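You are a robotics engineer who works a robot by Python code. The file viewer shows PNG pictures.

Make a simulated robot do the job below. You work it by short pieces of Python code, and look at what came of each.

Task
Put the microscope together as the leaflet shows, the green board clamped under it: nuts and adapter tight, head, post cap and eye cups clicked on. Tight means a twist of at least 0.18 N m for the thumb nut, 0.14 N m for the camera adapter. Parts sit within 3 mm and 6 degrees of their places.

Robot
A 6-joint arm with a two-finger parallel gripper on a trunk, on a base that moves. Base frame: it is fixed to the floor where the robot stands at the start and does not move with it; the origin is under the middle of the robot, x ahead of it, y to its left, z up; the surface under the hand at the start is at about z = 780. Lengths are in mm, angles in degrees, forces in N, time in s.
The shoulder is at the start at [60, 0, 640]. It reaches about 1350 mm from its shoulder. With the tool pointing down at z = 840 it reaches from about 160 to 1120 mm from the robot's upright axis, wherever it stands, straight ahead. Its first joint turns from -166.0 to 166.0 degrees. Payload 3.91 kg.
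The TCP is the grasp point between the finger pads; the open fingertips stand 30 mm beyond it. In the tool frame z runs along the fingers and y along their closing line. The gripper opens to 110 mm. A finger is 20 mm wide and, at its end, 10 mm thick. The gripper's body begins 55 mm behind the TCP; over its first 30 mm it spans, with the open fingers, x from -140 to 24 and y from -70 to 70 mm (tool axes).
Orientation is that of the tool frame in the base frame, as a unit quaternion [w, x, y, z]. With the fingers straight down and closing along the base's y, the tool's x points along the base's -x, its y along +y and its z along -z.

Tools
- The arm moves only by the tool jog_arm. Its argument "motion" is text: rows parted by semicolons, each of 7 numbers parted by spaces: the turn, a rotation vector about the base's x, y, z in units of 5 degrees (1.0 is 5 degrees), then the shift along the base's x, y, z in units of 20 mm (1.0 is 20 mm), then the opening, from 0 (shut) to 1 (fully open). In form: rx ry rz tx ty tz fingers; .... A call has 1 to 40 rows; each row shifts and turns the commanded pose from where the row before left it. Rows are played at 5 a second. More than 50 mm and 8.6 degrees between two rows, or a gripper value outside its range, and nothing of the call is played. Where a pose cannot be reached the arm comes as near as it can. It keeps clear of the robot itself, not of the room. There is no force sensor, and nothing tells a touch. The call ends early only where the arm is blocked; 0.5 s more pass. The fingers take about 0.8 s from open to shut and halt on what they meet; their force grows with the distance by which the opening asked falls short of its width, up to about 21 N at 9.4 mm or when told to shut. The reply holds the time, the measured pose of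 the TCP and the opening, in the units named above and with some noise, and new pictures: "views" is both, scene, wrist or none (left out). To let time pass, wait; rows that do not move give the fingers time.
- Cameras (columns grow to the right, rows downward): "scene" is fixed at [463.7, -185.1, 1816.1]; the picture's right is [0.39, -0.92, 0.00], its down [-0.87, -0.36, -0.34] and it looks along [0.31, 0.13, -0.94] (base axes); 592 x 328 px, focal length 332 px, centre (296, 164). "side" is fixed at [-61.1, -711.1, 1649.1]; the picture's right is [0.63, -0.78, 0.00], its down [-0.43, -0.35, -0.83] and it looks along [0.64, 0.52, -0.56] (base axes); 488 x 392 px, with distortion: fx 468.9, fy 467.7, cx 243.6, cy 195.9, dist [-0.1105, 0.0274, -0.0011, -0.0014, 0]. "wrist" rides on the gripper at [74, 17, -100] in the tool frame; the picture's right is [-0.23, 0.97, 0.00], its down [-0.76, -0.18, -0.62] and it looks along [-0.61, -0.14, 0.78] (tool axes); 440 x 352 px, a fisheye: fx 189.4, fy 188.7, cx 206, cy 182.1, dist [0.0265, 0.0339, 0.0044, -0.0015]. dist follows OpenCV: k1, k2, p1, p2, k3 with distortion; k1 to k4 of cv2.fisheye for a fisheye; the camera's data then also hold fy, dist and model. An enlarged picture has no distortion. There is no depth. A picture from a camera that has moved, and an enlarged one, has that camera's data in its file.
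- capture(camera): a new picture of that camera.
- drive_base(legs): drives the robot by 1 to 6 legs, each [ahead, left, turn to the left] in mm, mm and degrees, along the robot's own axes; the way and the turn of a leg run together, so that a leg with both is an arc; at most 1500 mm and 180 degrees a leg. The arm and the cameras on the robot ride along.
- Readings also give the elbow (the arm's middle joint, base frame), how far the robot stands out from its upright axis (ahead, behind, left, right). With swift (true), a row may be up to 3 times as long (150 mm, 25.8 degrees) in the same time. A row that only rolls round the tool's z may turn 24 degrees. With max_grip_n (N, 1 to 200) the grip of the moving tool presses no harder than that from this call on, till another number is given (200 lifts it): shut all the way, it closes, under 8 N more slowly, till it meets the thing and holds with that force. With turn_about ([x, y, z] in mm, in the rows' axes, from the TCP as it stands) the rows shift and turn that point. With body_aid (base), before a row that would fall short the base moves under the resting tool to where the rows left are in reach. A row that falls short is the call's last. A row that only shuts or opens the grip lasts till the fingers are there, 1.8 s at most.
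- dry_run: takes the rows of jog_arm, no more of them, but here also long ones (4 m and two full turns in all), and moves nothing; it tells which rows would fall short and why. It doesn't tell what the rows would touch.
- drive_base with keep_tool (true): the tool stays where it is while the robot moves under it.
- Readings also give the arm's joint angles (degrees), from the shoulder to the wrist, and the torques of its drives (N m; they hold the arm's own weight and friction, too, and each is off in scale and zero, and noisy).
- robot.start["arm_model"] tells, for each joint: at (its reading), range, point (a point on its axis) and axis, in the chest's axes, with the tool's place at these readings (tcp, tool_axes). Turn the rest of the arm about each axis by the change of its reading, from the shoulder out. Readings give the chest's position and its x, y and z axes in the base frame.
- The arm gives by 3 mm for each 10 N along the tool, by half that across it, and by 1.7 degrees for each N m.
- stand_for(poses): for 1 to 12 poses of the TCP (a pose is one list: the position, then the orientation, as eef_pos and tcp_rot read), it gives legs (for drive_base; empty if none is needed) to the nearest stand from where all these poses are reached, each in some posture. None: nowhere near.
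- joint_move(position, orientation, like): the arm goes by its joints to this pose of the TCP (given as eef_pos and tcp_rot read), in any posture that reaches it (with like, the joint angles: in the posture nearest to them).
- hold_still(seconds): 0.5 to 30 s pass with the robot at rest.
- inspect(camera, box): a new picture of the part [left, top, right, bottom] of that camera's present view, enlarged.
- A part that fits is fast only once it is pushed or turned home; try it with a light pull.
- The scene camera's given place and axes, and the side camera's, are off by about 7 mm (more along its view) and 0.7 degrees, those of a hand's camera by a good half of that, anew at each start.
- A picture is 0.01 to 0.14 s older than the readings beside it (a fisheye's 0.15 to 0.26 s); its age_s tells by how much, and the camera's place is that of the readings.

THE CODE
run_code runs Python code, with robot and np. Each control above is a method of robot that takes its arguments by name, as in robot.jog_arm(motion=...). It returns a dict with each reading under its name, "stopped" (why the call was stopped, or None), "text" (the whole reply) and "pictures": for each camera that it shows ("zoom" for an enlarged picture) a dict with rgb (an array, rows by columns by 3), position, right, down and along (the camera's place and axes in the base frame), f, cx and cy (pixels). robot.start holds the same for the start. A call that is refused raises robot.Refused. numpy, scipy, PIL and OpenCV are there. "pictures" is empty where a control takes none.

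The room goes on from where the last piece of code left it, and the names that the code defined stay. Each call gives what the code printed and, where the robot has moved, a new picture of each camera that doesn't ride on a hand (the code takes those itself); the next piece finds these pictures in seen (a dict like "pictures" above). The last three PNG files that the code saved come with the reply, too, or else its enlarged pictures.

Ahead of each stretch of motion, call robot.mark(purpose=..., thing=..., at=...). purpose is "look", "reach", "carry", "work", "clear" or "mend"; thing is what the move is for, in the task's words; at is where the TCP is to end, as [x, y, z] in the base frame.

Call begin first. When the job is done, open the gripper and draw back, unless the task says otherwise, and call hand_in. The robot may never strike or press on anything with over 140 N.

Request:
begin()

```text
The code runs in /workdir/runs/start0.
time_s: 0.0
eef_pos: [592.2, -30.7, 1101.7]
tcp_rot: [0.0, -0.001, 1.0, 0.001]
finger_gap: 110.0
joint angles: [3.4, -5.7, 0.0, 92.8, 0.0, 92.9, -3.4]
joint torques: [-0.7, -20.45, -1.57, -17.89, 0.23, 0.04, -0.08]
elbow: [45.8, 3.0, 1232.4]
robot x, y, heading: [1.9, 0.7, 0.0]
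stands out: [734.0, 305.0, 305.0, 305.0]
chest position: [62.4, -0.8, 638.8]
chest axes: [[1.0, 0.0, -0.0025], [0.0, 1.0, 0.0001], [0.0025, -0.0001, 1.0]]
at 0 s; pictures: scene, side
```

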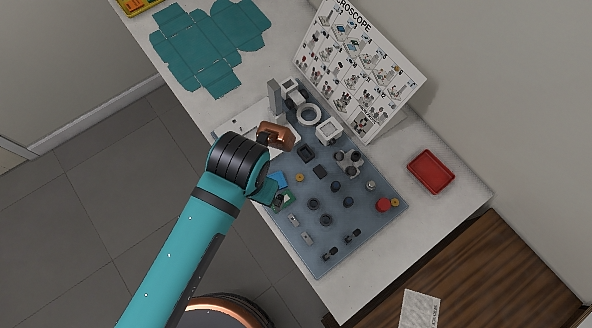

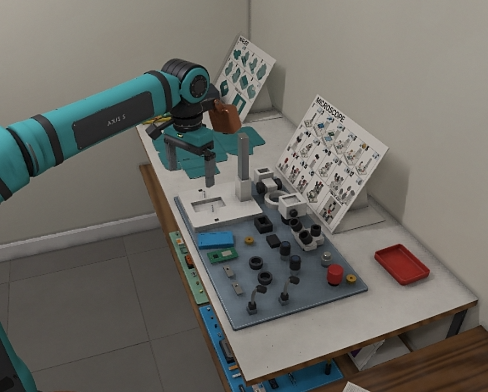

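```python
from PIL import Image
import cv2, os
print(robot.start.keys())
print(robot.start['arm_model'])
print(robot.start['text'])
def save(img,name,s=1):
    im=Image.fromarray(np.asarray(img).astype(np.uint8))
    if s!=1: im=im.resize((int(im.width*s),int(im.height*s)),Image.LANCZOS)
    im.save(name)
r=robot.inspect(camera='scene',box=[285,0,435,150])
print(r['text'])
z=r['pictures']['zoom']; print({k:v for k,v in z.items() if k!='rgb'}, z['rgb'].shape)
save(z['rgb'],'a.png')
r=robot.inspect(camera='side',box=[270,90,400,240])
z=r['pictures']['zoom']; print({k:v for k,v in z.items() if k!='rgb'}, z['rgb'].shape)
save(z['rgb'],'b.png')
```

```text
dict_keys(['stopped', 'text', 'time_s', 'eef_pos', 'tcp_rot', 'finger_gap', 'joint angles', 'joint torques', 'elbow', 'robot x, y, heading', 'stands out', 'chest position', 'chest axes', 'pictures', 'arm_model'])
{'at': [3.36, -5.74, 0.0, 92.75, 0.0, 92.9, -3.35], 'range': [[-164.0, 164.0], [-84.0, 118.0], [0.0, 0.0], [2.0, 147.0], [-164.0, 164.0], [-115.0, 115.0], [-172.0, 172.0]], 'point': [[-1.2, 0.0, -149.3], [-1.6, 0.1, 0.7], [-19.8, 1.1, 177.6], [-16.4, 0.9, 595.1], [155.6, -9.2, 650.8], [526.5, -31.0, 671.2], [526.8, -31.0, 601.2]], 'axis': [[0.0025, -0.0001, -1.0], [0.0586, 0.9983, 0.0001], [0.0, 0.0, 0.0], [0.0586, 0.9983, 0.0001], [0.9968, -0.0585, 0.0547], [0.0586, 0.9983, 0.0001], [0.004, -0.0001, -1.0]], 'slides': [False, False, False, False, False, False, False], 'tcp': [527.4, -31.0, 466.2], 'tool_axes': [[-1.0, 0.0001, -0.004], [0.0001, 1.0, -0.0001], [0.004, -0.0001, -1.0]]}
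time_s: 0.0
eef_pos: [592.2, -30.7, 1101.7]
tcp_rot: [0.0, -0.001, 1.0, 0.001]
finger_gap: 110.0
joint angles: [3.4, -5.7, 0.0, 92.8, 0.0, 92.9, -3.4]
joint torques: [-0.7, -20.45, -1.57, -17.89, 0.23, 0.04, -0.08]
elbow: [45.8, 3.0, 1232.4]
robot x, y, heading: [1.9, 0.7, 0.0]
stands out: [734.0, 305.0, 305.0, 305.0]
chest position: [62.4, -0.8, 638.8]
chest axes: [[1.0, 0.0, -0.0025], [0.0, 1.0, 0.0001], [0.0025, -0.0001, 1.0]]
2.19 times; it has an f, cx and cy of its own
{'position': array([ 463.7, -185.1, 1816.1]), 'right': array([ 0.3857, -0.9226,  0.    ]), 'down': array([-0.8687, -0.3632, -0.3369]), 'along': array([ 0.3108,  0.13  , -0.9415]), 'f': 725.9, 'cx': 156.1, 'cy': 358.6, 'age_s': 0.066} (328, 592, 3)
{'position': array([ -61.1, -711.1, 1649.1]), 'right': array([ 0.6285, -0.7778,  0.    ]), 'down': array([-0.435 , -0.3515, -0.829 ]), 'along': array([ 0.6448,  0.521 , -0.5593]), 'f': 1201.1, 'cx': 5.8, 'cy': 276.6, 'age_s': 0.076} (392, 488, 3)
at 0 s; pictures: a.png, b.png
```

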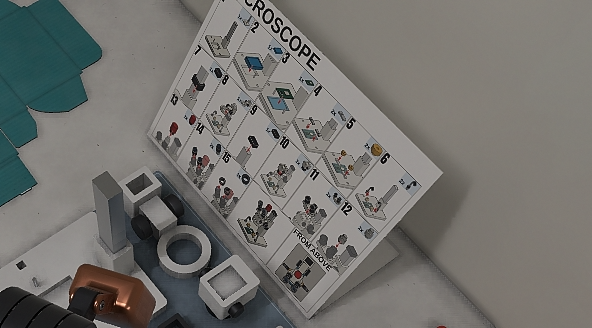

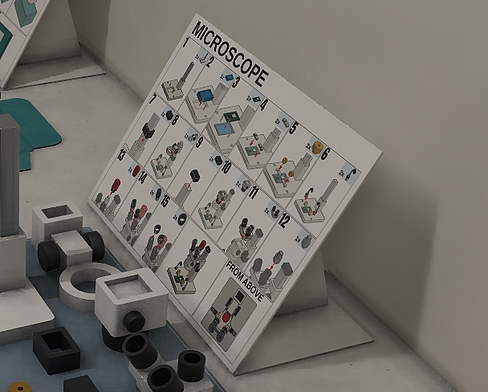

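```python
def zoom(cam,box):
    r=robot.inspect(camera=cam,box=[float(b) for b in box]); return r['pictures']['zoom']
def proj(c,P):
    P=np.atleast_2d(np.asarray(P,float))-c['position']
    x=P@c['right'];y=P@c['down'];z=P@c['along']
    return np.stack([c['cx']+c['f']*x/z,c['cy']+c.get('fy',c['f'])*y/z],-1)
def ray(c,u,v):
    d=np.asarray(c['along'])+np.asarray(c['right'])*(u-c['cx'])/c['f']+np.asarray(c['down'])*(v-c['cy'])/c.get('fy',c['f'])
    return d/np.linalg.norm(d)
def onz(c,u,v,z):
    d=ray(c,u,v); p=np.asarray(c['position']); return p+d*(z-p[2])/d[2]
def tri(obs):
    A=np.zeros((3,3));b=np.zeros(3)
    for c,u,v in obs:
        d=ray(c,u,v);M=np.eye(3)-np.outer(d,d);A+=M;b+=M@c['position']
    P=np.linalg.solve(A,b)
    return P,[round(float(np.linalg.norm(np.cross(P-c['position'],ray(c,u,v)))),1) for c,u,v in obs]
def mosaic(cam,box,s=6):
    # pinhole mosaic at s times
    W,H=(592,328) if cam=='scene' else (488,392)
    w,h=W/s,H/s
    nx=int(np.ceil((box[2]-box[0])/(w*0.85)));ny=int(np.ceil((box[3]-box[1])/(h*0.85)))
    tiles=[]
    for i in range(nx):
        for j in range(ny):
            x=box[0]+((box[2]-box[0]-w)*i/max(nx-1,1)); y=box[1]+((box[3]-box[1]-h)*j/max(ny-1,1))
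            x=min(max(x,0),W-w);y=min(max(y,0),H-h)
            tiles.append(zoom(cam,[x,y,x+w,y+h]))
    f=max(t['f'] for t in tiles)
    xs=[];ys=[]
    for t in tiles:
        xs+=[-t['cx']*f/t['f'],(W-t['cx'])*f/t['f']];ys+=[-t['cy']*f/t['f'],(H-t['cy'])*f/t['f']]
    x0,y0=min(xs),min(ys);OW,OH=int(max(xs)-x0),int(max(ys)-y0)
    acc=np.zeros((OH,OW,3));wt=np.zeros((OH,OW))
    wm=np.minimum.outer(np.minimum(np.arange(H)+1,H-np.arange(H)),np.minimum(np.arange(W)+1,W-np.arange(W))).astype(np.float32)
    for t in tiles:
        k=f/t['f'];M=np.array([[k,0,-t['cx']*k-x0],[0,k,-t['cy']*k-y0]])
        a=cv2.warpAffine(t['rgb'].astype(np.float32),M,(OW,OH),flags=cv2.INTER_CUBIC,borderMode=cv2.BORDER_REPLICATE);ww=cv2.warpAffine(wm,M,(OW,OH))
        acc+=a*ww[...,None];wt+=ww
    c=dict(tiles[0]);c['rgb']=np.clip(acc/np.maximum(wt,1e-6)[...,None],0,255).astype(np.uint8);c['f']=f;c['cx']=-x0;c['cy']=-y0
    return c
L1=mosaic('scene',[285,0,435,150]);L2=mosaic('side',[270,90,400,240])
save(L1['rgb'],'a.png');save(L2['rgb'],'b.png');print(L1['rgb'].shape,L2['rgb'].shape)
```

```text
(899, 899, 3) (910, 790, 3)
at 0 s; pictures: a.png, b.png
```

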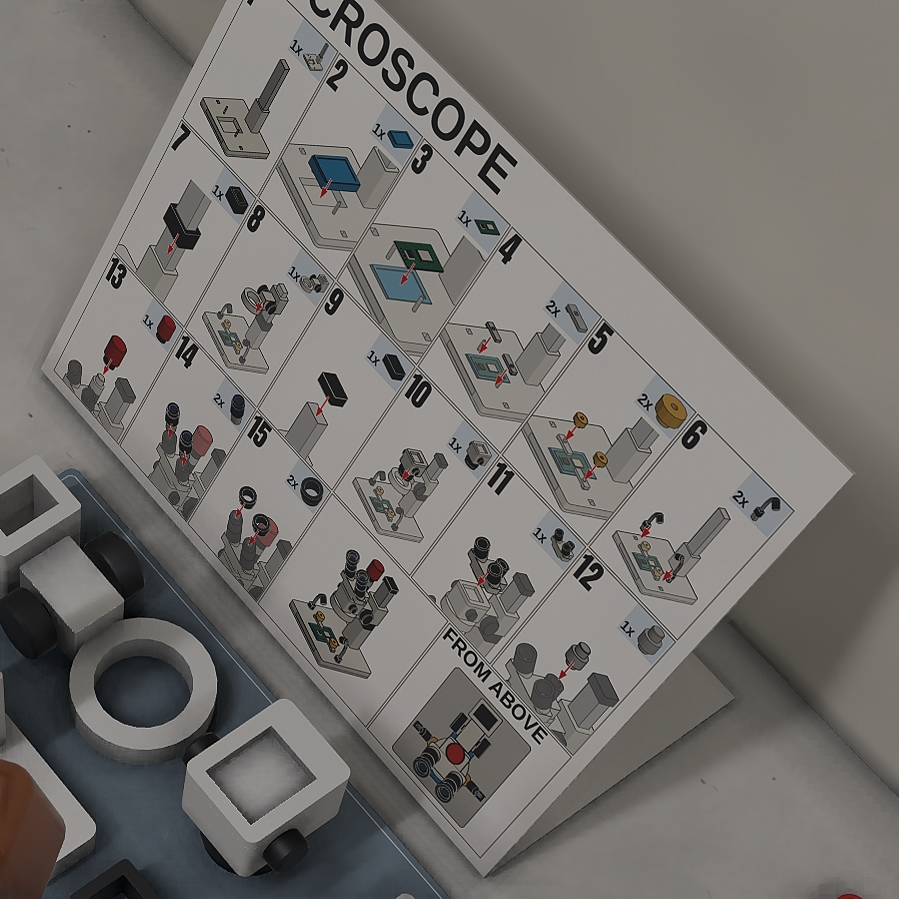

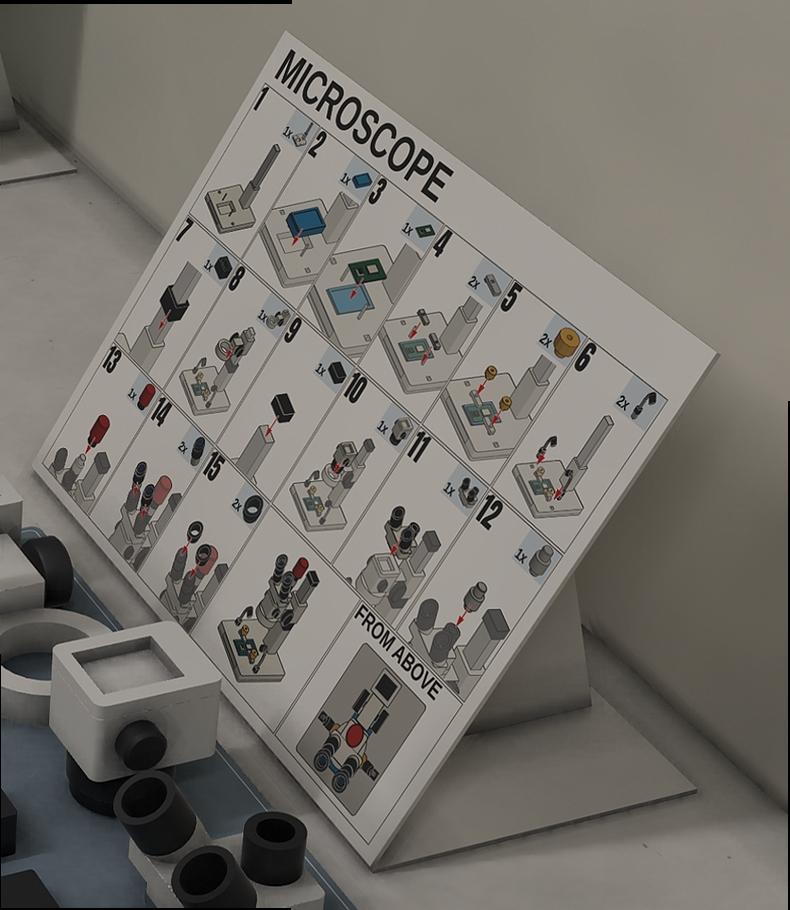

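```python
src=np.float32([[287,31],[720,355],[373,868],[33,467]])
Wd,Hd=1800,1300
M=cv2.getPerspectiveTransform(src,np.float32([[0,0],[Wd,0],[Wd,Hd],[0,Hd]]))
R2=cv2.warpPerspective(L2['rgb'],M,(Wd,Hd),flags=cv2.INTER_CUBIC)
R2=np.clip(R2*1.5,0,255)
save(R2,'a.png')
P=[tri([(L1,*a),(L2,*b)]) for a,b in [((853,473),(720,355)),((486,877),(373,868)),((42,372),(33,467))]]
print(P)
TL=P[0][0]+P[2][0]-P[1][0]
src=np.float32([proj(L1,TL)[0],[853,473],[486,877],[42,372]])
M=cv2.getPerspectiveTransform(src,np.float32([[0,0],[Wd,0],[Wd,Hd],[0,Hd]]))
R1=cv2.warpPerspective(L1['rgb'],M,(Wd,Hd),flags=cv2.INTER_CUBIC)
R1=np.clip(R1*1.5,0,255)
save(R1,'b.png')
```

```text
[(array([1082.66145507, -310.95931065, 1040.90457108]), [3.2, 3.2]), (array([ 954.34309777, -233.72707923,  778.64852559]), [2.9, 2.9]), (array([1171.58050525,  130.51420236,  776.8157538 ]), [3.4, 3.4])]
at 0 s; pictures: a.png, b.png
```

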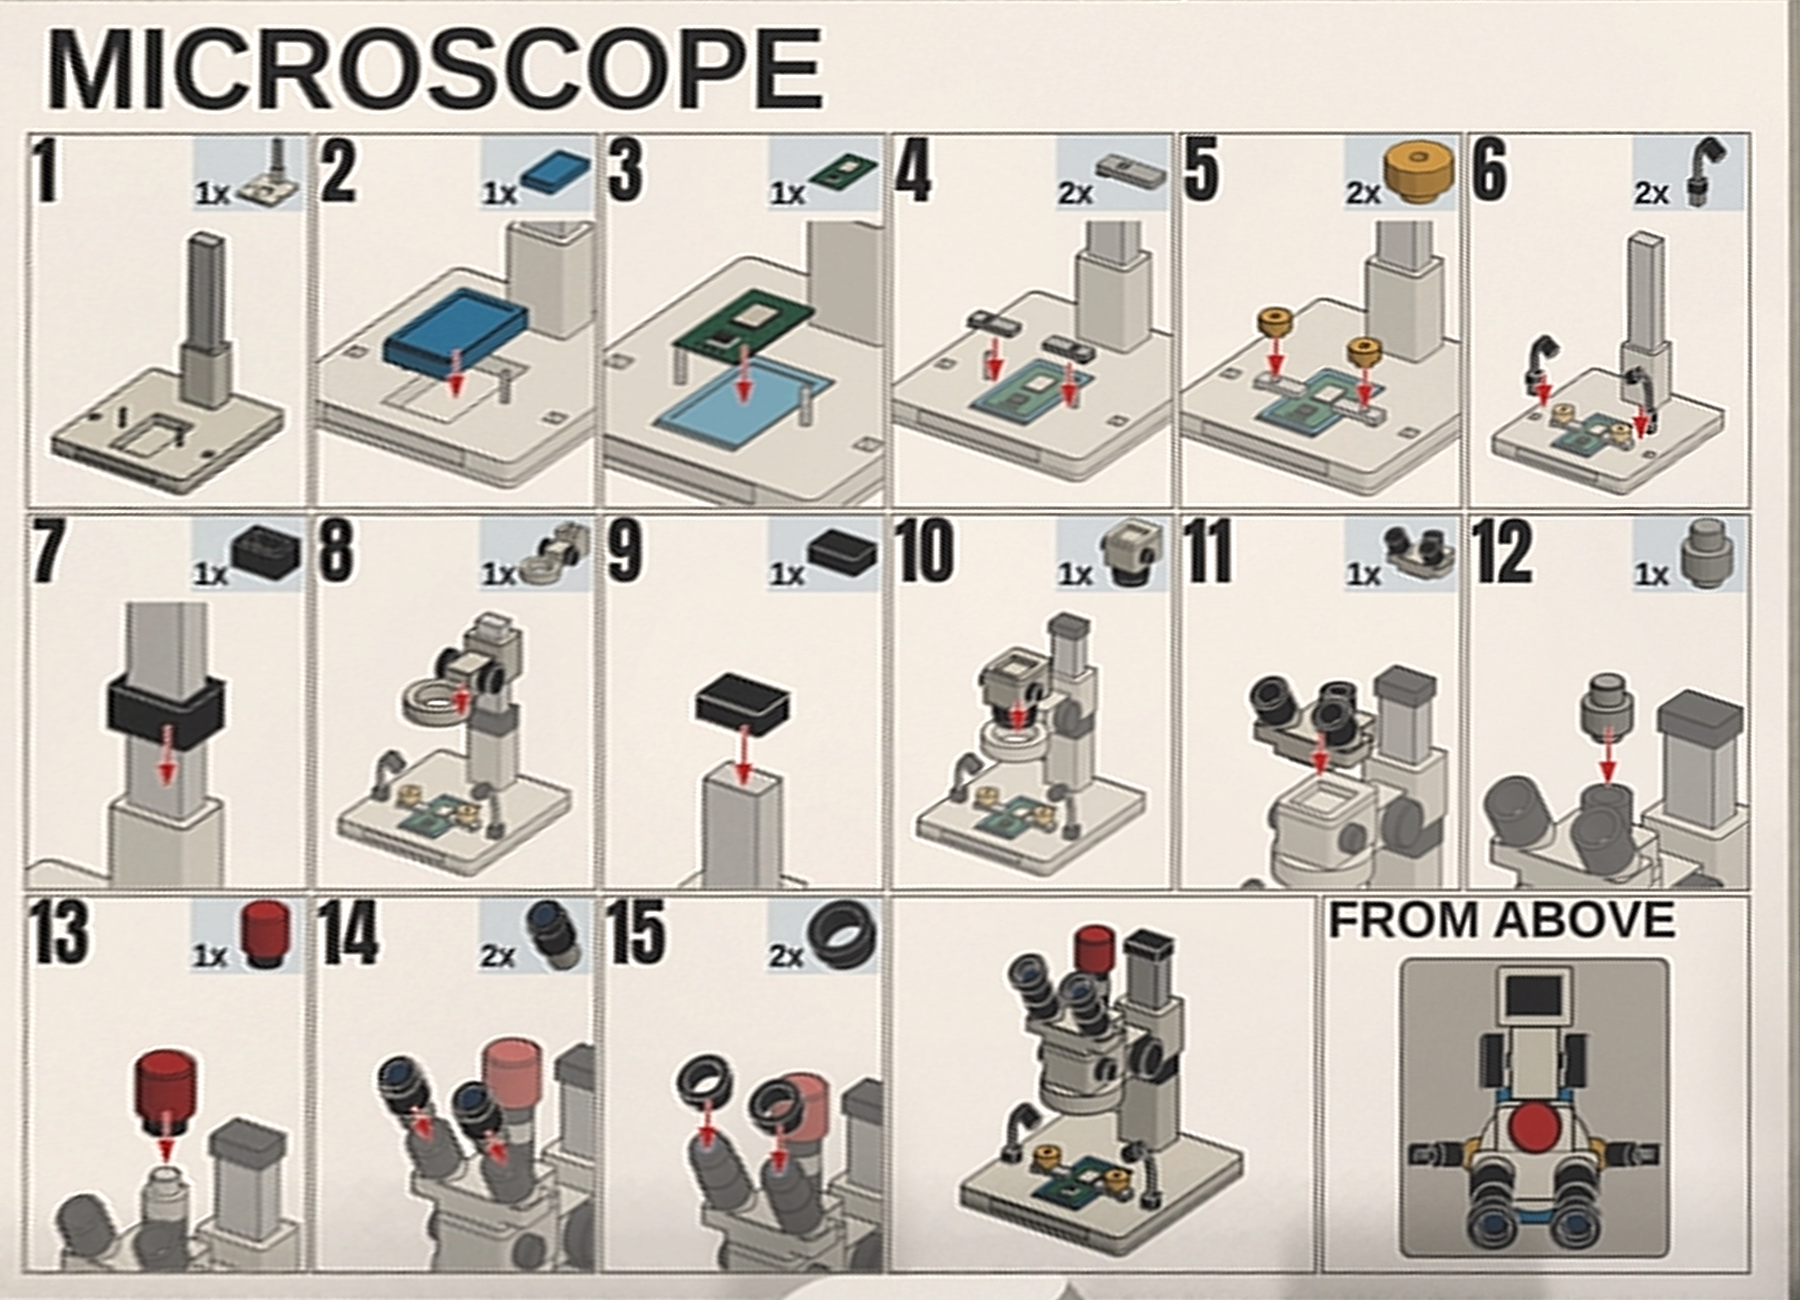

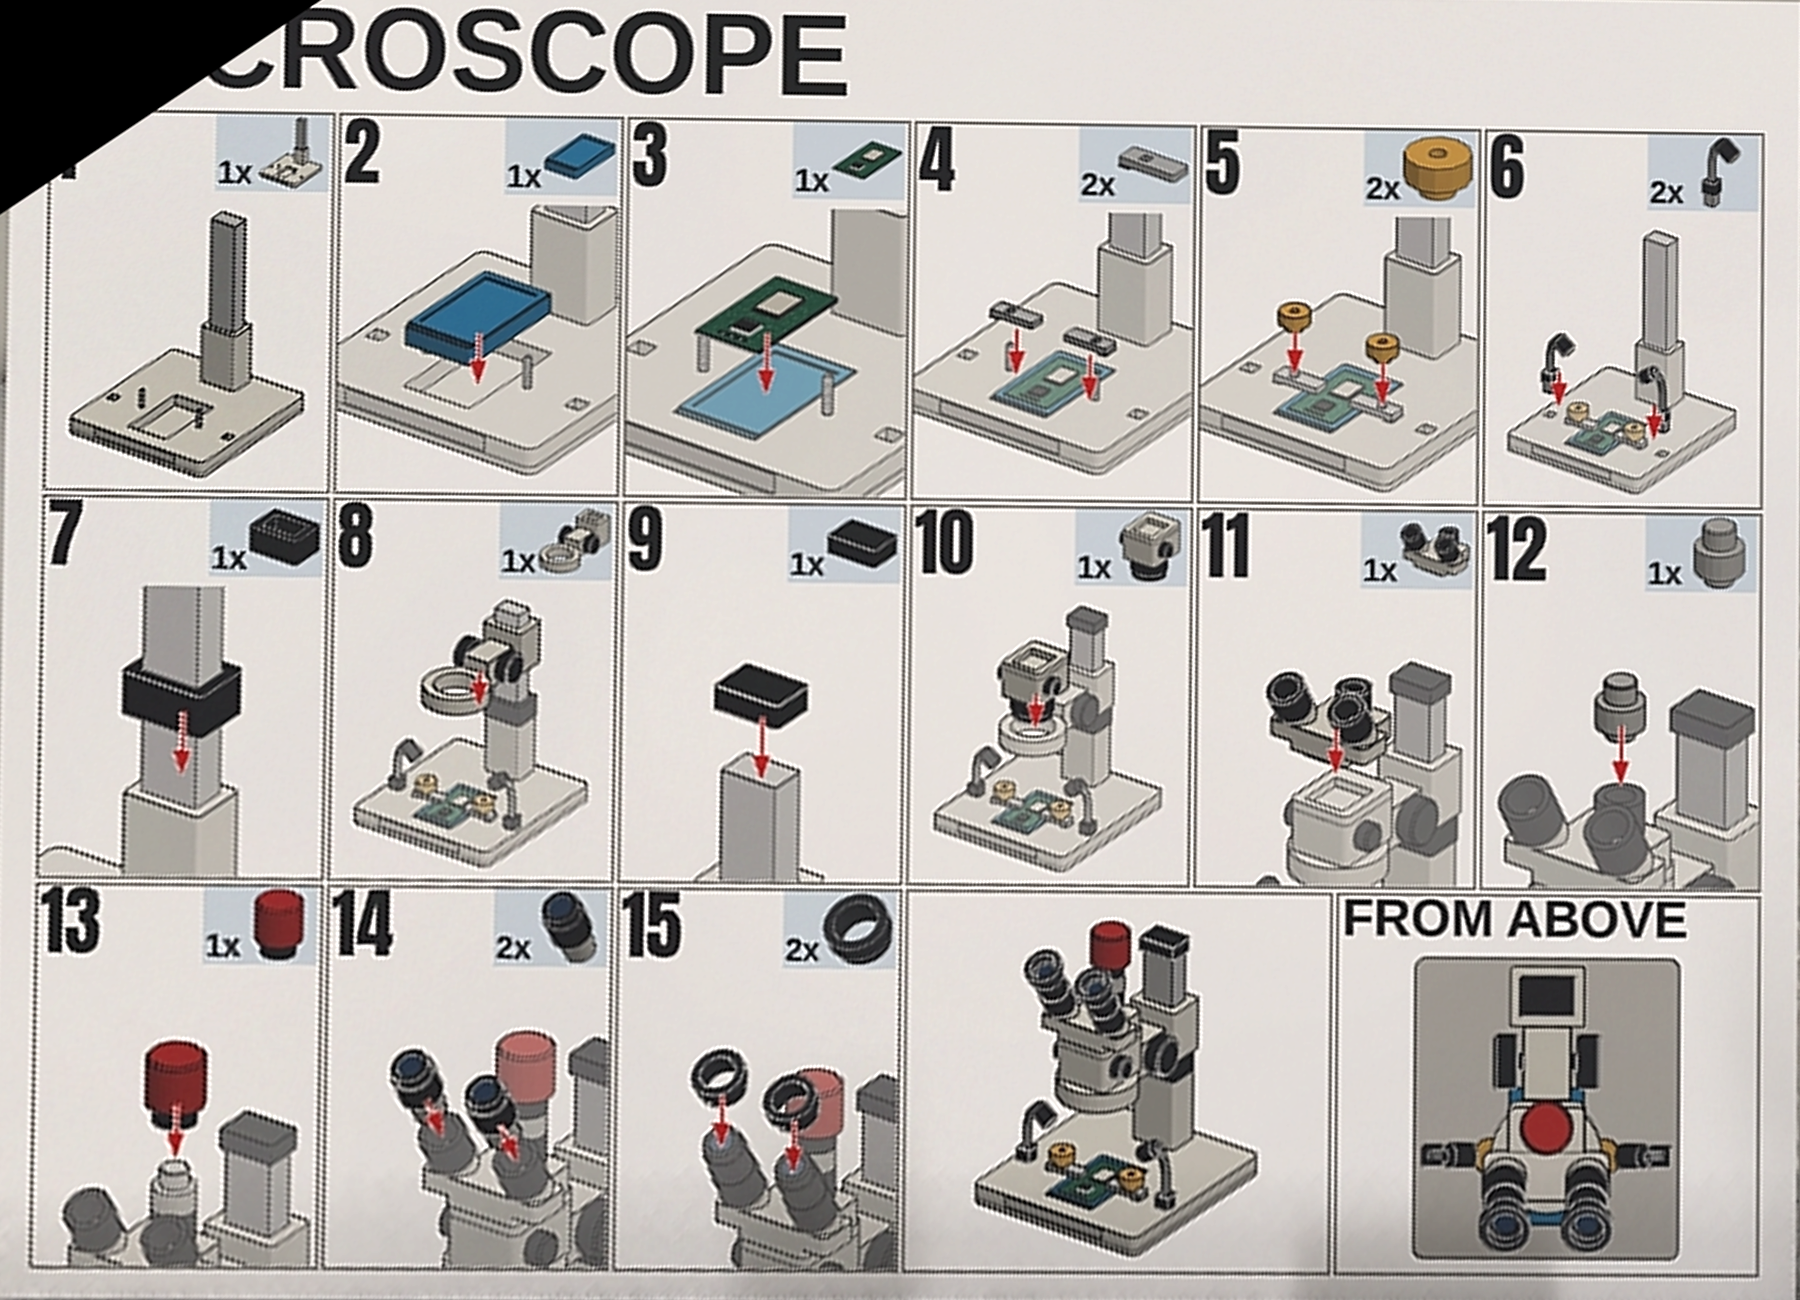

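```python
S1=mosaic('scene',[205,65,420,290]);S2=mosaic('side',[175,120,380,340])
save(S1['rgb'],'a.png');save(S2['rgb'],'b.png');print(S1['rgb'].shape,S2['rgb'].shape)
w=robot.capture(camera='wrist')['pictures']['wrist'];print({k:v for k,v in w.items() if k!='rgb'});save(w['rgb'],'c.png',2)
```

```text
(1350, 1290, 3) (1342, 1254, 3)
{'position': array([ 519.1,  -13.8, 1202.4]), 'right': array([ 0.2278,  0.9737, -0.0011]), 'down': array([ 0.7627, -0.1778,  0.6218]), 'along': array([ 0.6053, -0.1425, -0.7832]), 'f': 189.4, 'cx': 206.0, 'cy': 182.1, 'fy': 188.7, 'dist': array([ 0.0265,  0.0339,  0.0044, -0.0015]), 'model': 'fisheye', 'age_s': 0.193}
at 0 s; pictures: a.png, b.png, c.png
```

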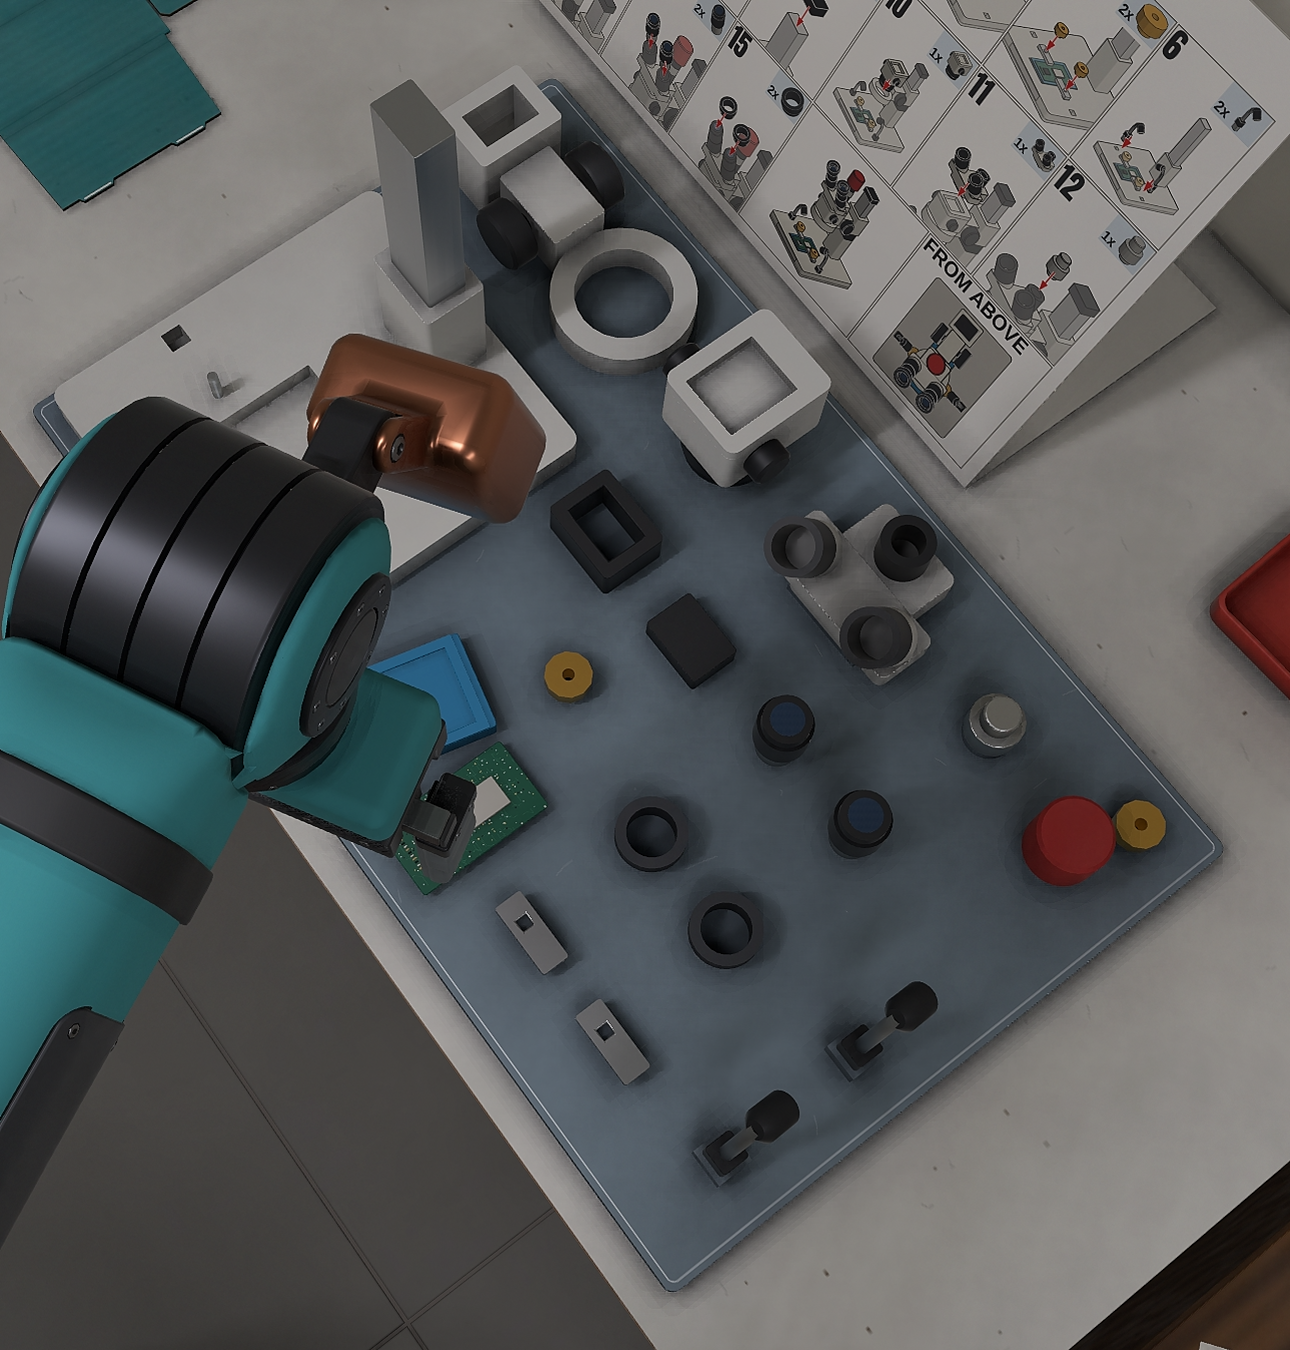

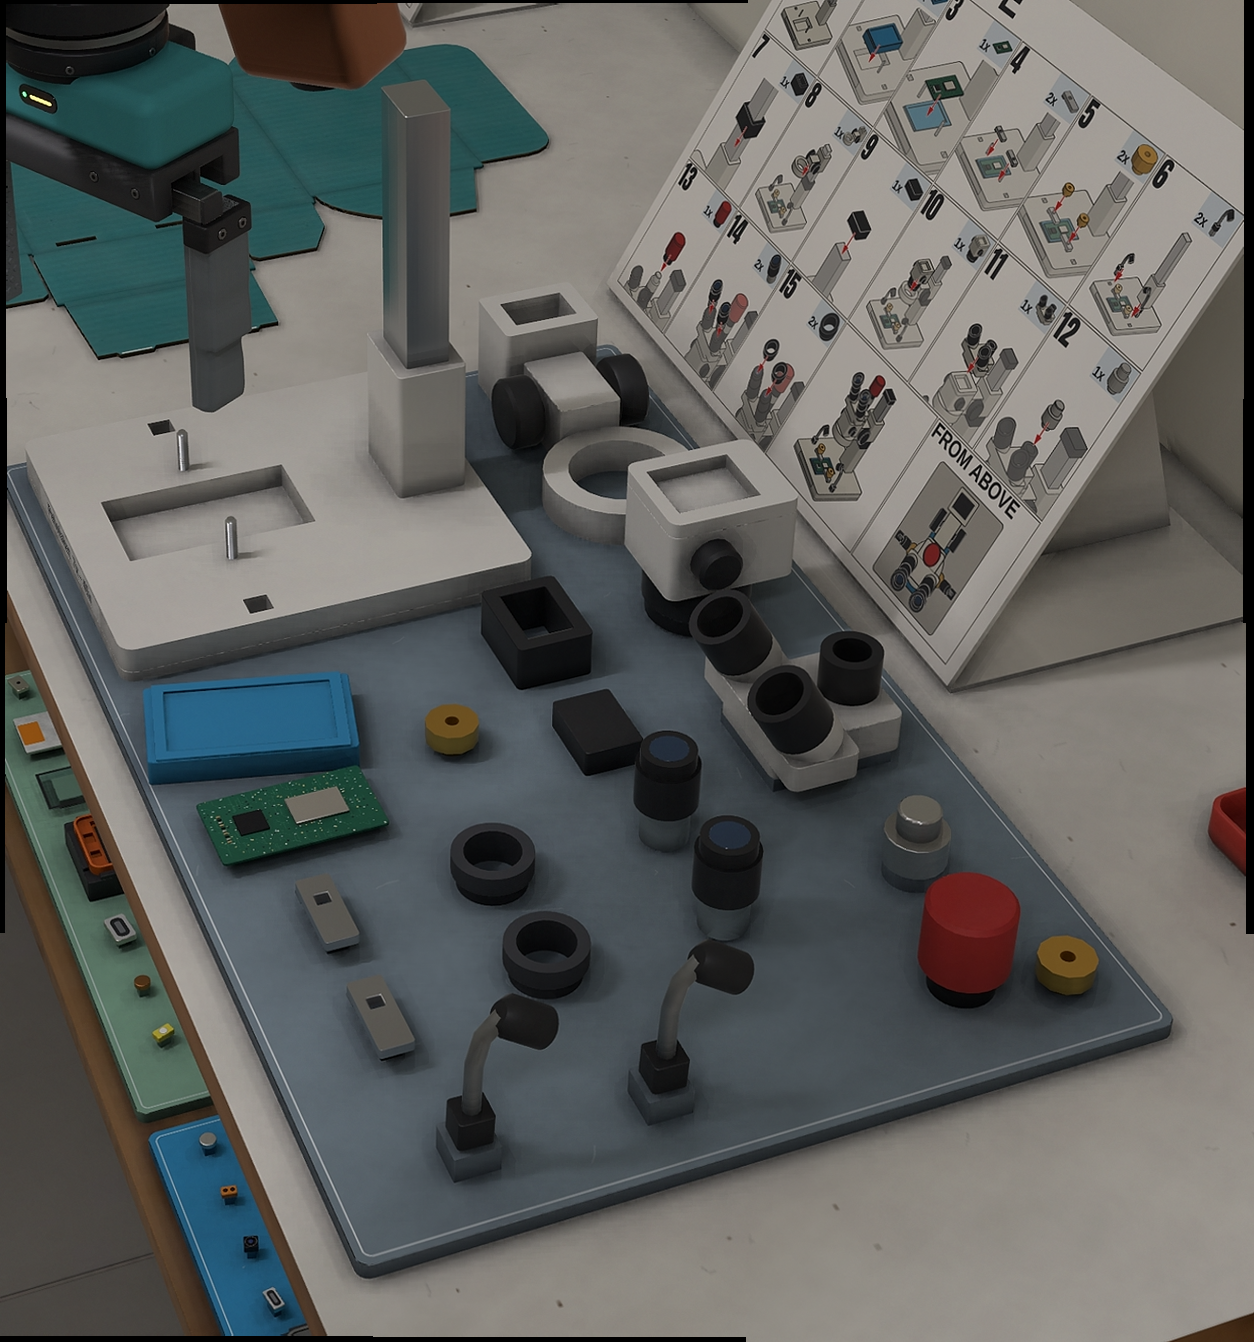

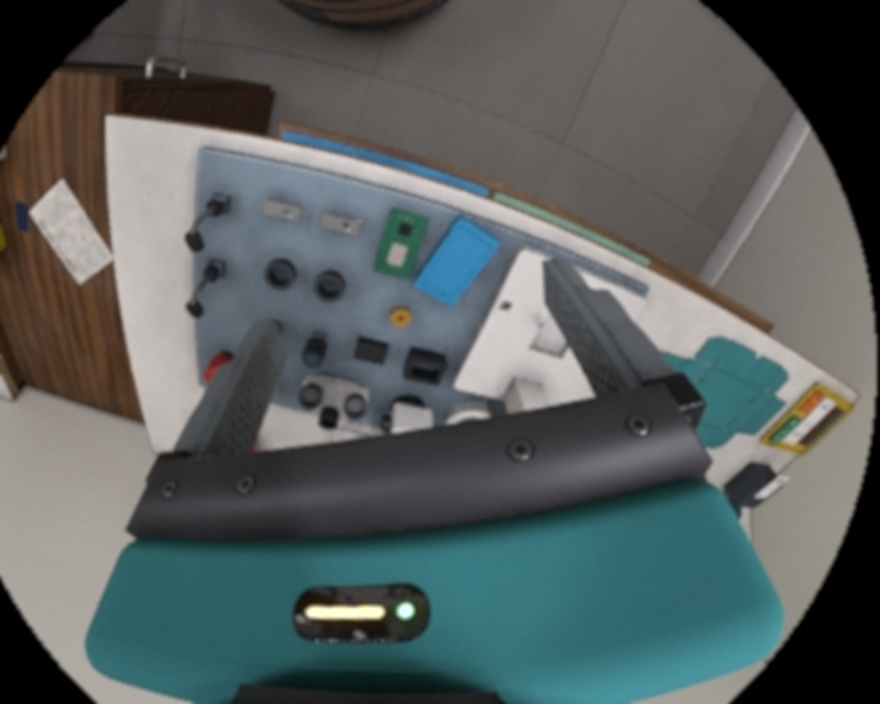

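```python
r=robot.inspect(camera='wrist',box=[90,70,330,230]);print(r['text'])
z=r['pictures']['zoom'];print({k:v for k,v in z.items() if k!='rgb'},z['rgb'].shape);save(z['rgb'],'a.png',2)
r=robot.inspect(camera='wrist',box=[180,100,253,158]);print(r['text'])
z=r['pictures']['zoom'];print({k:v for k,v in z.items() if k!='rgb'},z['rgb'].shape);save(z['rgb'],'b.png',2)
F={'nut1':((568,674),(452,720)),'nut2':((1141,824),(1067,956)),'ep1':((788,718),(669,748)),'ep2':((865,814),(730,834)),
'cl1':((524,922),(322,898)),'cl2':((605,1030),(375,1001)),'postA':((412,79),(421,80)),'postB':((455,135),(449,109)),'postC':((415,160),(405,118)),'postD':((371,104),(382,88)),
'sockL':((175,338),(161,427)),'studL':((211,376),(181,432)),'cup1':((648,831),(493,855)),'cup2':((725,929),(547,944)),'red':((1076,835),(972,904)),'adap':((1003,713),(920,812)),
'matNR':((672,1289),(365,1270)),'matFR':((1222,850),(1172,1022)),'pcbFR':((547,803),(388,822)),'pcbFL':((501,742),(359,767)),'pcbNR':((428,893),(226,865)),'trayFR':((496,728),(359,742)),'trayFL':((455,634),(347,673)),
'pockFL':((309,365),(282,465)),'port':((908,541),(852,651))}
np.set_printoptions(suppress=True,precision=2,linewidth=150)
for k,(a,b) in F.items(): print(k,tri([(S1,*a),(S2,*b)]))
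```

```text
1.43 times; it has an f, cx and cy of its own
{'position': array([ 519.1,  -13.8, 1202.4]), 'right': array([ 0.2278,  0.9737, -0.0011]), 'down': array([ 0.7627, -0.1778,  0.6218]), 'along': array([ 0.6053, -0.1425, -0.7832]), 'f': 271.2, 'cx': 210.5, 'cy': 283.5, 'age_s': 0.193} (440, 440, 3)
5.59 times; it has an f, cx and cy of its own
{'position': array([ 519.1,  -13.8, 1202.4]), 'right': array([ 0.2278,  0.9737, -0.0011]), 'down': array([ 0.7627, -0.1778,  0.6218]), 'along': array([ 0.6053, -0.1425, -0.7832]), 'f': 1058.9, 'cx': 155.3, 'cy': 537.1, 'age_s': 0.193} (440, 440, 3)
nut1 (array([761.05, -70.69, 796.65]), [2.5, 2.5])
nut2 (array([ 799.83, -377.26,  799.36]), [2.4, 2.4])
ep1 (array([ 771.51, -187.53,  834.06]), [2.8, 2.8])
ep2 (array([ 739.68, -241.1 ,  834.29]), [2.3, 2.3])
cl1 (array([ 629.88, -100.73,  793.84]), [2.3, 2.3])
cl2 (array([ 595.25, -159.88,  794.43]), [2.2, 2.2])
postA (array([ 933.27,   84.26, 1021.85]), [5.1, 5.1])
postB (array([ 913.54,   52.37, 1023.29]), [3.8, 3.8])
postC (array([ 894.92,   64.67, 1021.8 ]), [4.1, 4.1])
postD (array([ 915.27,   96.16, 1020.33]), [4.1, 4.1])
sockL (array([859.51, 212.51, 797.01]), [2.9, 2.9])
studL (array([836.69, 174.48, 821.21]), [3.0, 3.0])
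cup1 (array([ 699.1 , -142.37,  794.34]), [1.7, 1.7])
cup2 (array([ 665.95, -197.65,  797.55]), [1.9, 1.9])
red (array([ 771.69, -342.96,  829.83]), [2.3, 2.3])
adap (array([ 822.28, -289.84,  817.85]), [2.9, 2.9])
matNR (array([ 494.3 , -237.65,  775.71]), [1.7, 1.7])
matFR (array([ 808.84, -424.28,  782.41]), [1.9, 1.9])
pcbFR (array([693.55, -86.62, 787.1 ]), [2.7, 2.7])
pcbFL (array([714.87, -51.17, 787.28]), [2.6, 2.6])
pcbNR (array([625.4 , -47.73, 786.34]), [2.9, 2.9])
trayFR (array([718.61, -47.49, 798.17]), [2.0, 2.0])
trayFL (array([759.6 ,  -5.58, 793.64]), [2.1, 2.1])
pockFL (array([872.99, 134.86, 797.69]), [3.1, 3.1])
port (array([ 888.35, -212.26,  831.08]), [2.8, 2.8])
at 0 s; pictures: a.png, b.png
```

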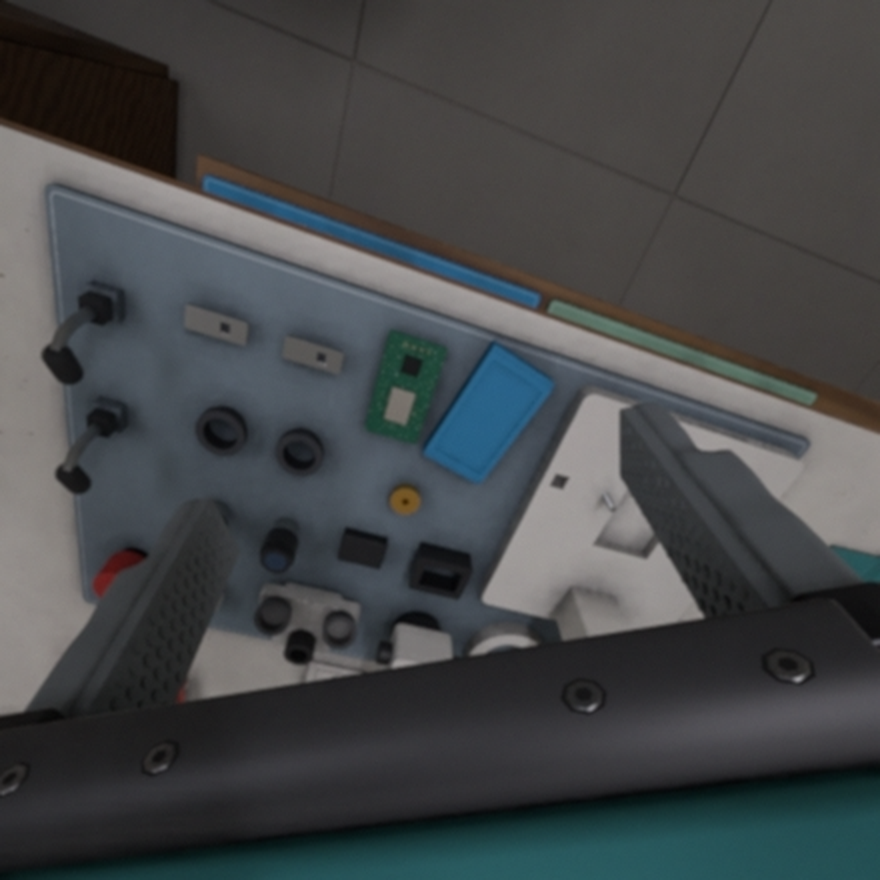

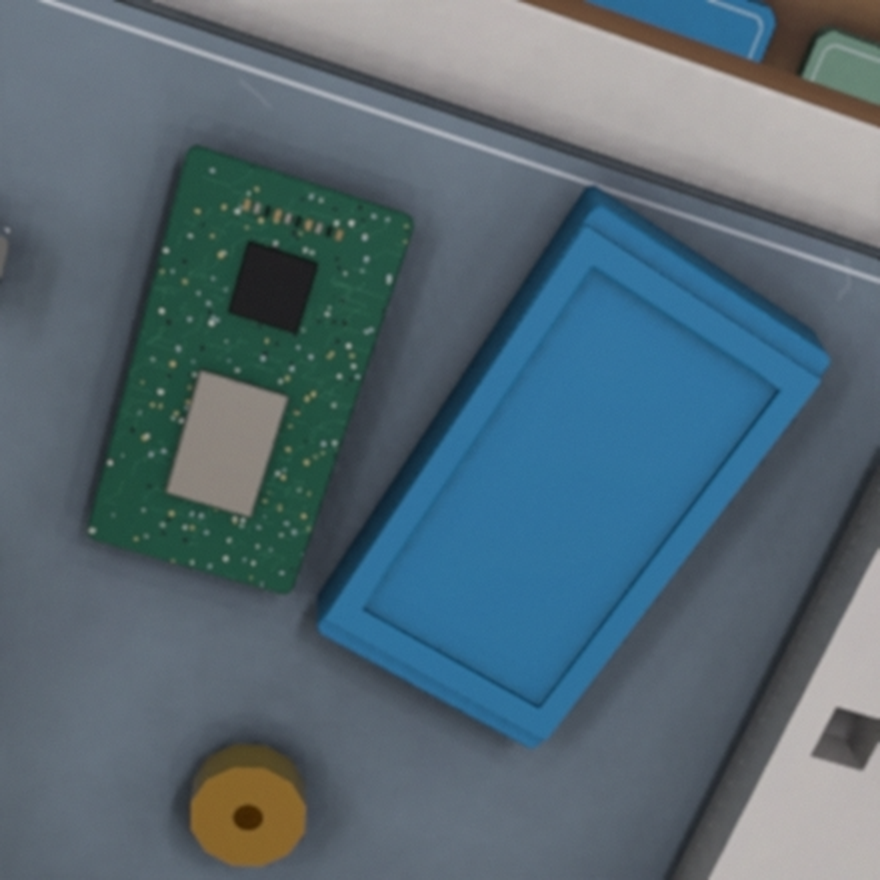

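```python
from scipy.spatial.transform import Rotation as Rot
from scipy.optimize import least_squares
from scipy import ndimage as ndi
import pickle,time
KD=[0.0265,0.0339,0.0044,-0.0015]
def fish(x,y):
    r=np.hypot(x,y)+1e-12;t=np.arctan(r);td=t*(1+KD[0]*t**2+KD[1]*t**4+KD[2]*t**6+KD[3]*t**8)
    return 206+189.4*x*td/r,182.1+188.7*y*td/r
def stitch(tiles,f,x0,x1,y0,y1):
    OW,OH=int((x1-x0)*f),int((y1-y0)*f)
    acc=np.zeros((OH,OW,3),np.float32);wt=np.zeros((OH,OW),np.float32)
    for t in tiles:
        H,W=t['rgb'].shape[:2]
        wm=np.minimum.outer(np.minimum(np.arange(H)+1,H-np.arange(H)),np.minimum(np.arange(W)+1,W-np.arange(W))).astype(np.float32)
        k=f/t['f'];M=np.array([[k,0,-(t['cx']-0.5)*k-x0*f],[0,k,-(t['cy']-0.5)*k-y0*f]])
        a=cv2.warpAffine(t['rgb'].astype(np.float32),M,(OW,OH),flags=cv2.INTER_CUBIC,borderMode=cv2.BORDER_REPLICATE);ww=cv2.warpAffine(wm,M,(OW,OH))
        acc+=a*ww[...,None];wt+=ww
    c={k:v for k,v in tiles[0].items() if k!='rgb'};c['rgb']=np.clip(acc/np.maximum(wt,1e-6)[...,None],0,255).astype(np.uint8);c['f']=f;c['cx']=-x0*f;c['cy']=-y0*f
    return c
def wmos(x0=-0.8,x1=0.9,y0=-0.9,y1=0.2,f=900):
    s=440/f
    nx=max(1,int(np.ceil((x1-x0-s*0.9)/(s*0.8)))+1);ny=max(1,int(np.ceil((y1-y0-s*0.9)/(s*0.8)))+1)
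    tiles=[]
    for x in (np.linspace(x0+s*.45,x1-s*.45,nx) if nx>1 else [(x0+x1)/2]):
        for y in (np.linspace(y0+s*.45,y1-s*.45,ny) if ny>1 else [(y0+y1)/2]):
            ul=fish(x-s/2,y)[0];ur=fish(x+s/2,y)[0];vt=fish(x,y-s/2)[1];vb=fish(x,y+s/2)[1]
            tiles.append(zoom('wrist',[max(ul,0),max(vt,0),min(ur,440),min(vb,352)]))
    c=stitch(tiles,f,x0,x1,y0,y1);c['cam']='wrist';c['tf']=[t['f'] for t in tiles]
    c['position']=np.mean([t['position'] for t in tiles],0);c['psd']=np.std([t['position'] for t in tiles],0)
    return c
t=time.time();W0=wmos();print(time.time()-t,W0['tf'],W0['psd']);save(W0['rgb'],'a.png')
r=robot.capture(camera='wrist');print(r.keys(),r['text'])
print({k:v for k,v in robot.start['pictures']['side'].items() if k!='rgb'})
print(repr(robot.start['eef_pos']),robot.start['tcp_rot'],S1['f'],S2['f'])
```

```text
8.244615316390991 [749.3, 802.5, 836.7, 812.0, 841.8, 855.3, 833.6, 849.0, 877.1, 787.9, 829.6, 848.0, 737.3, 790.6, 834.6] [0. 0. 0.]
dict_keys(['stopped', 'text', 'taken', 'pictures']) taken
{'position': array([ -61.1, -711.1, 1649.1]), 'right': array([ 0.63, -0.78,  0.  ]), 'down': array([-0.43, -0.35, -0.83]), 'along': array([ 0.64,  0.52, -0.56]), 'f': 468.9, 'cx': 243.6, 'cy': 195.9, 'fy': 467.7, 'dist': array([-0.11,  0.03, -0.  , -0.  ,  0.  ]), 'model': 'radial', 'age_s': 0.076}
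[592.2, -30.7, 1101.7] [0.0, -0.001, 1.0, 0.001] 1993.1 2798.8
at 0 s; pictures: a.png
```

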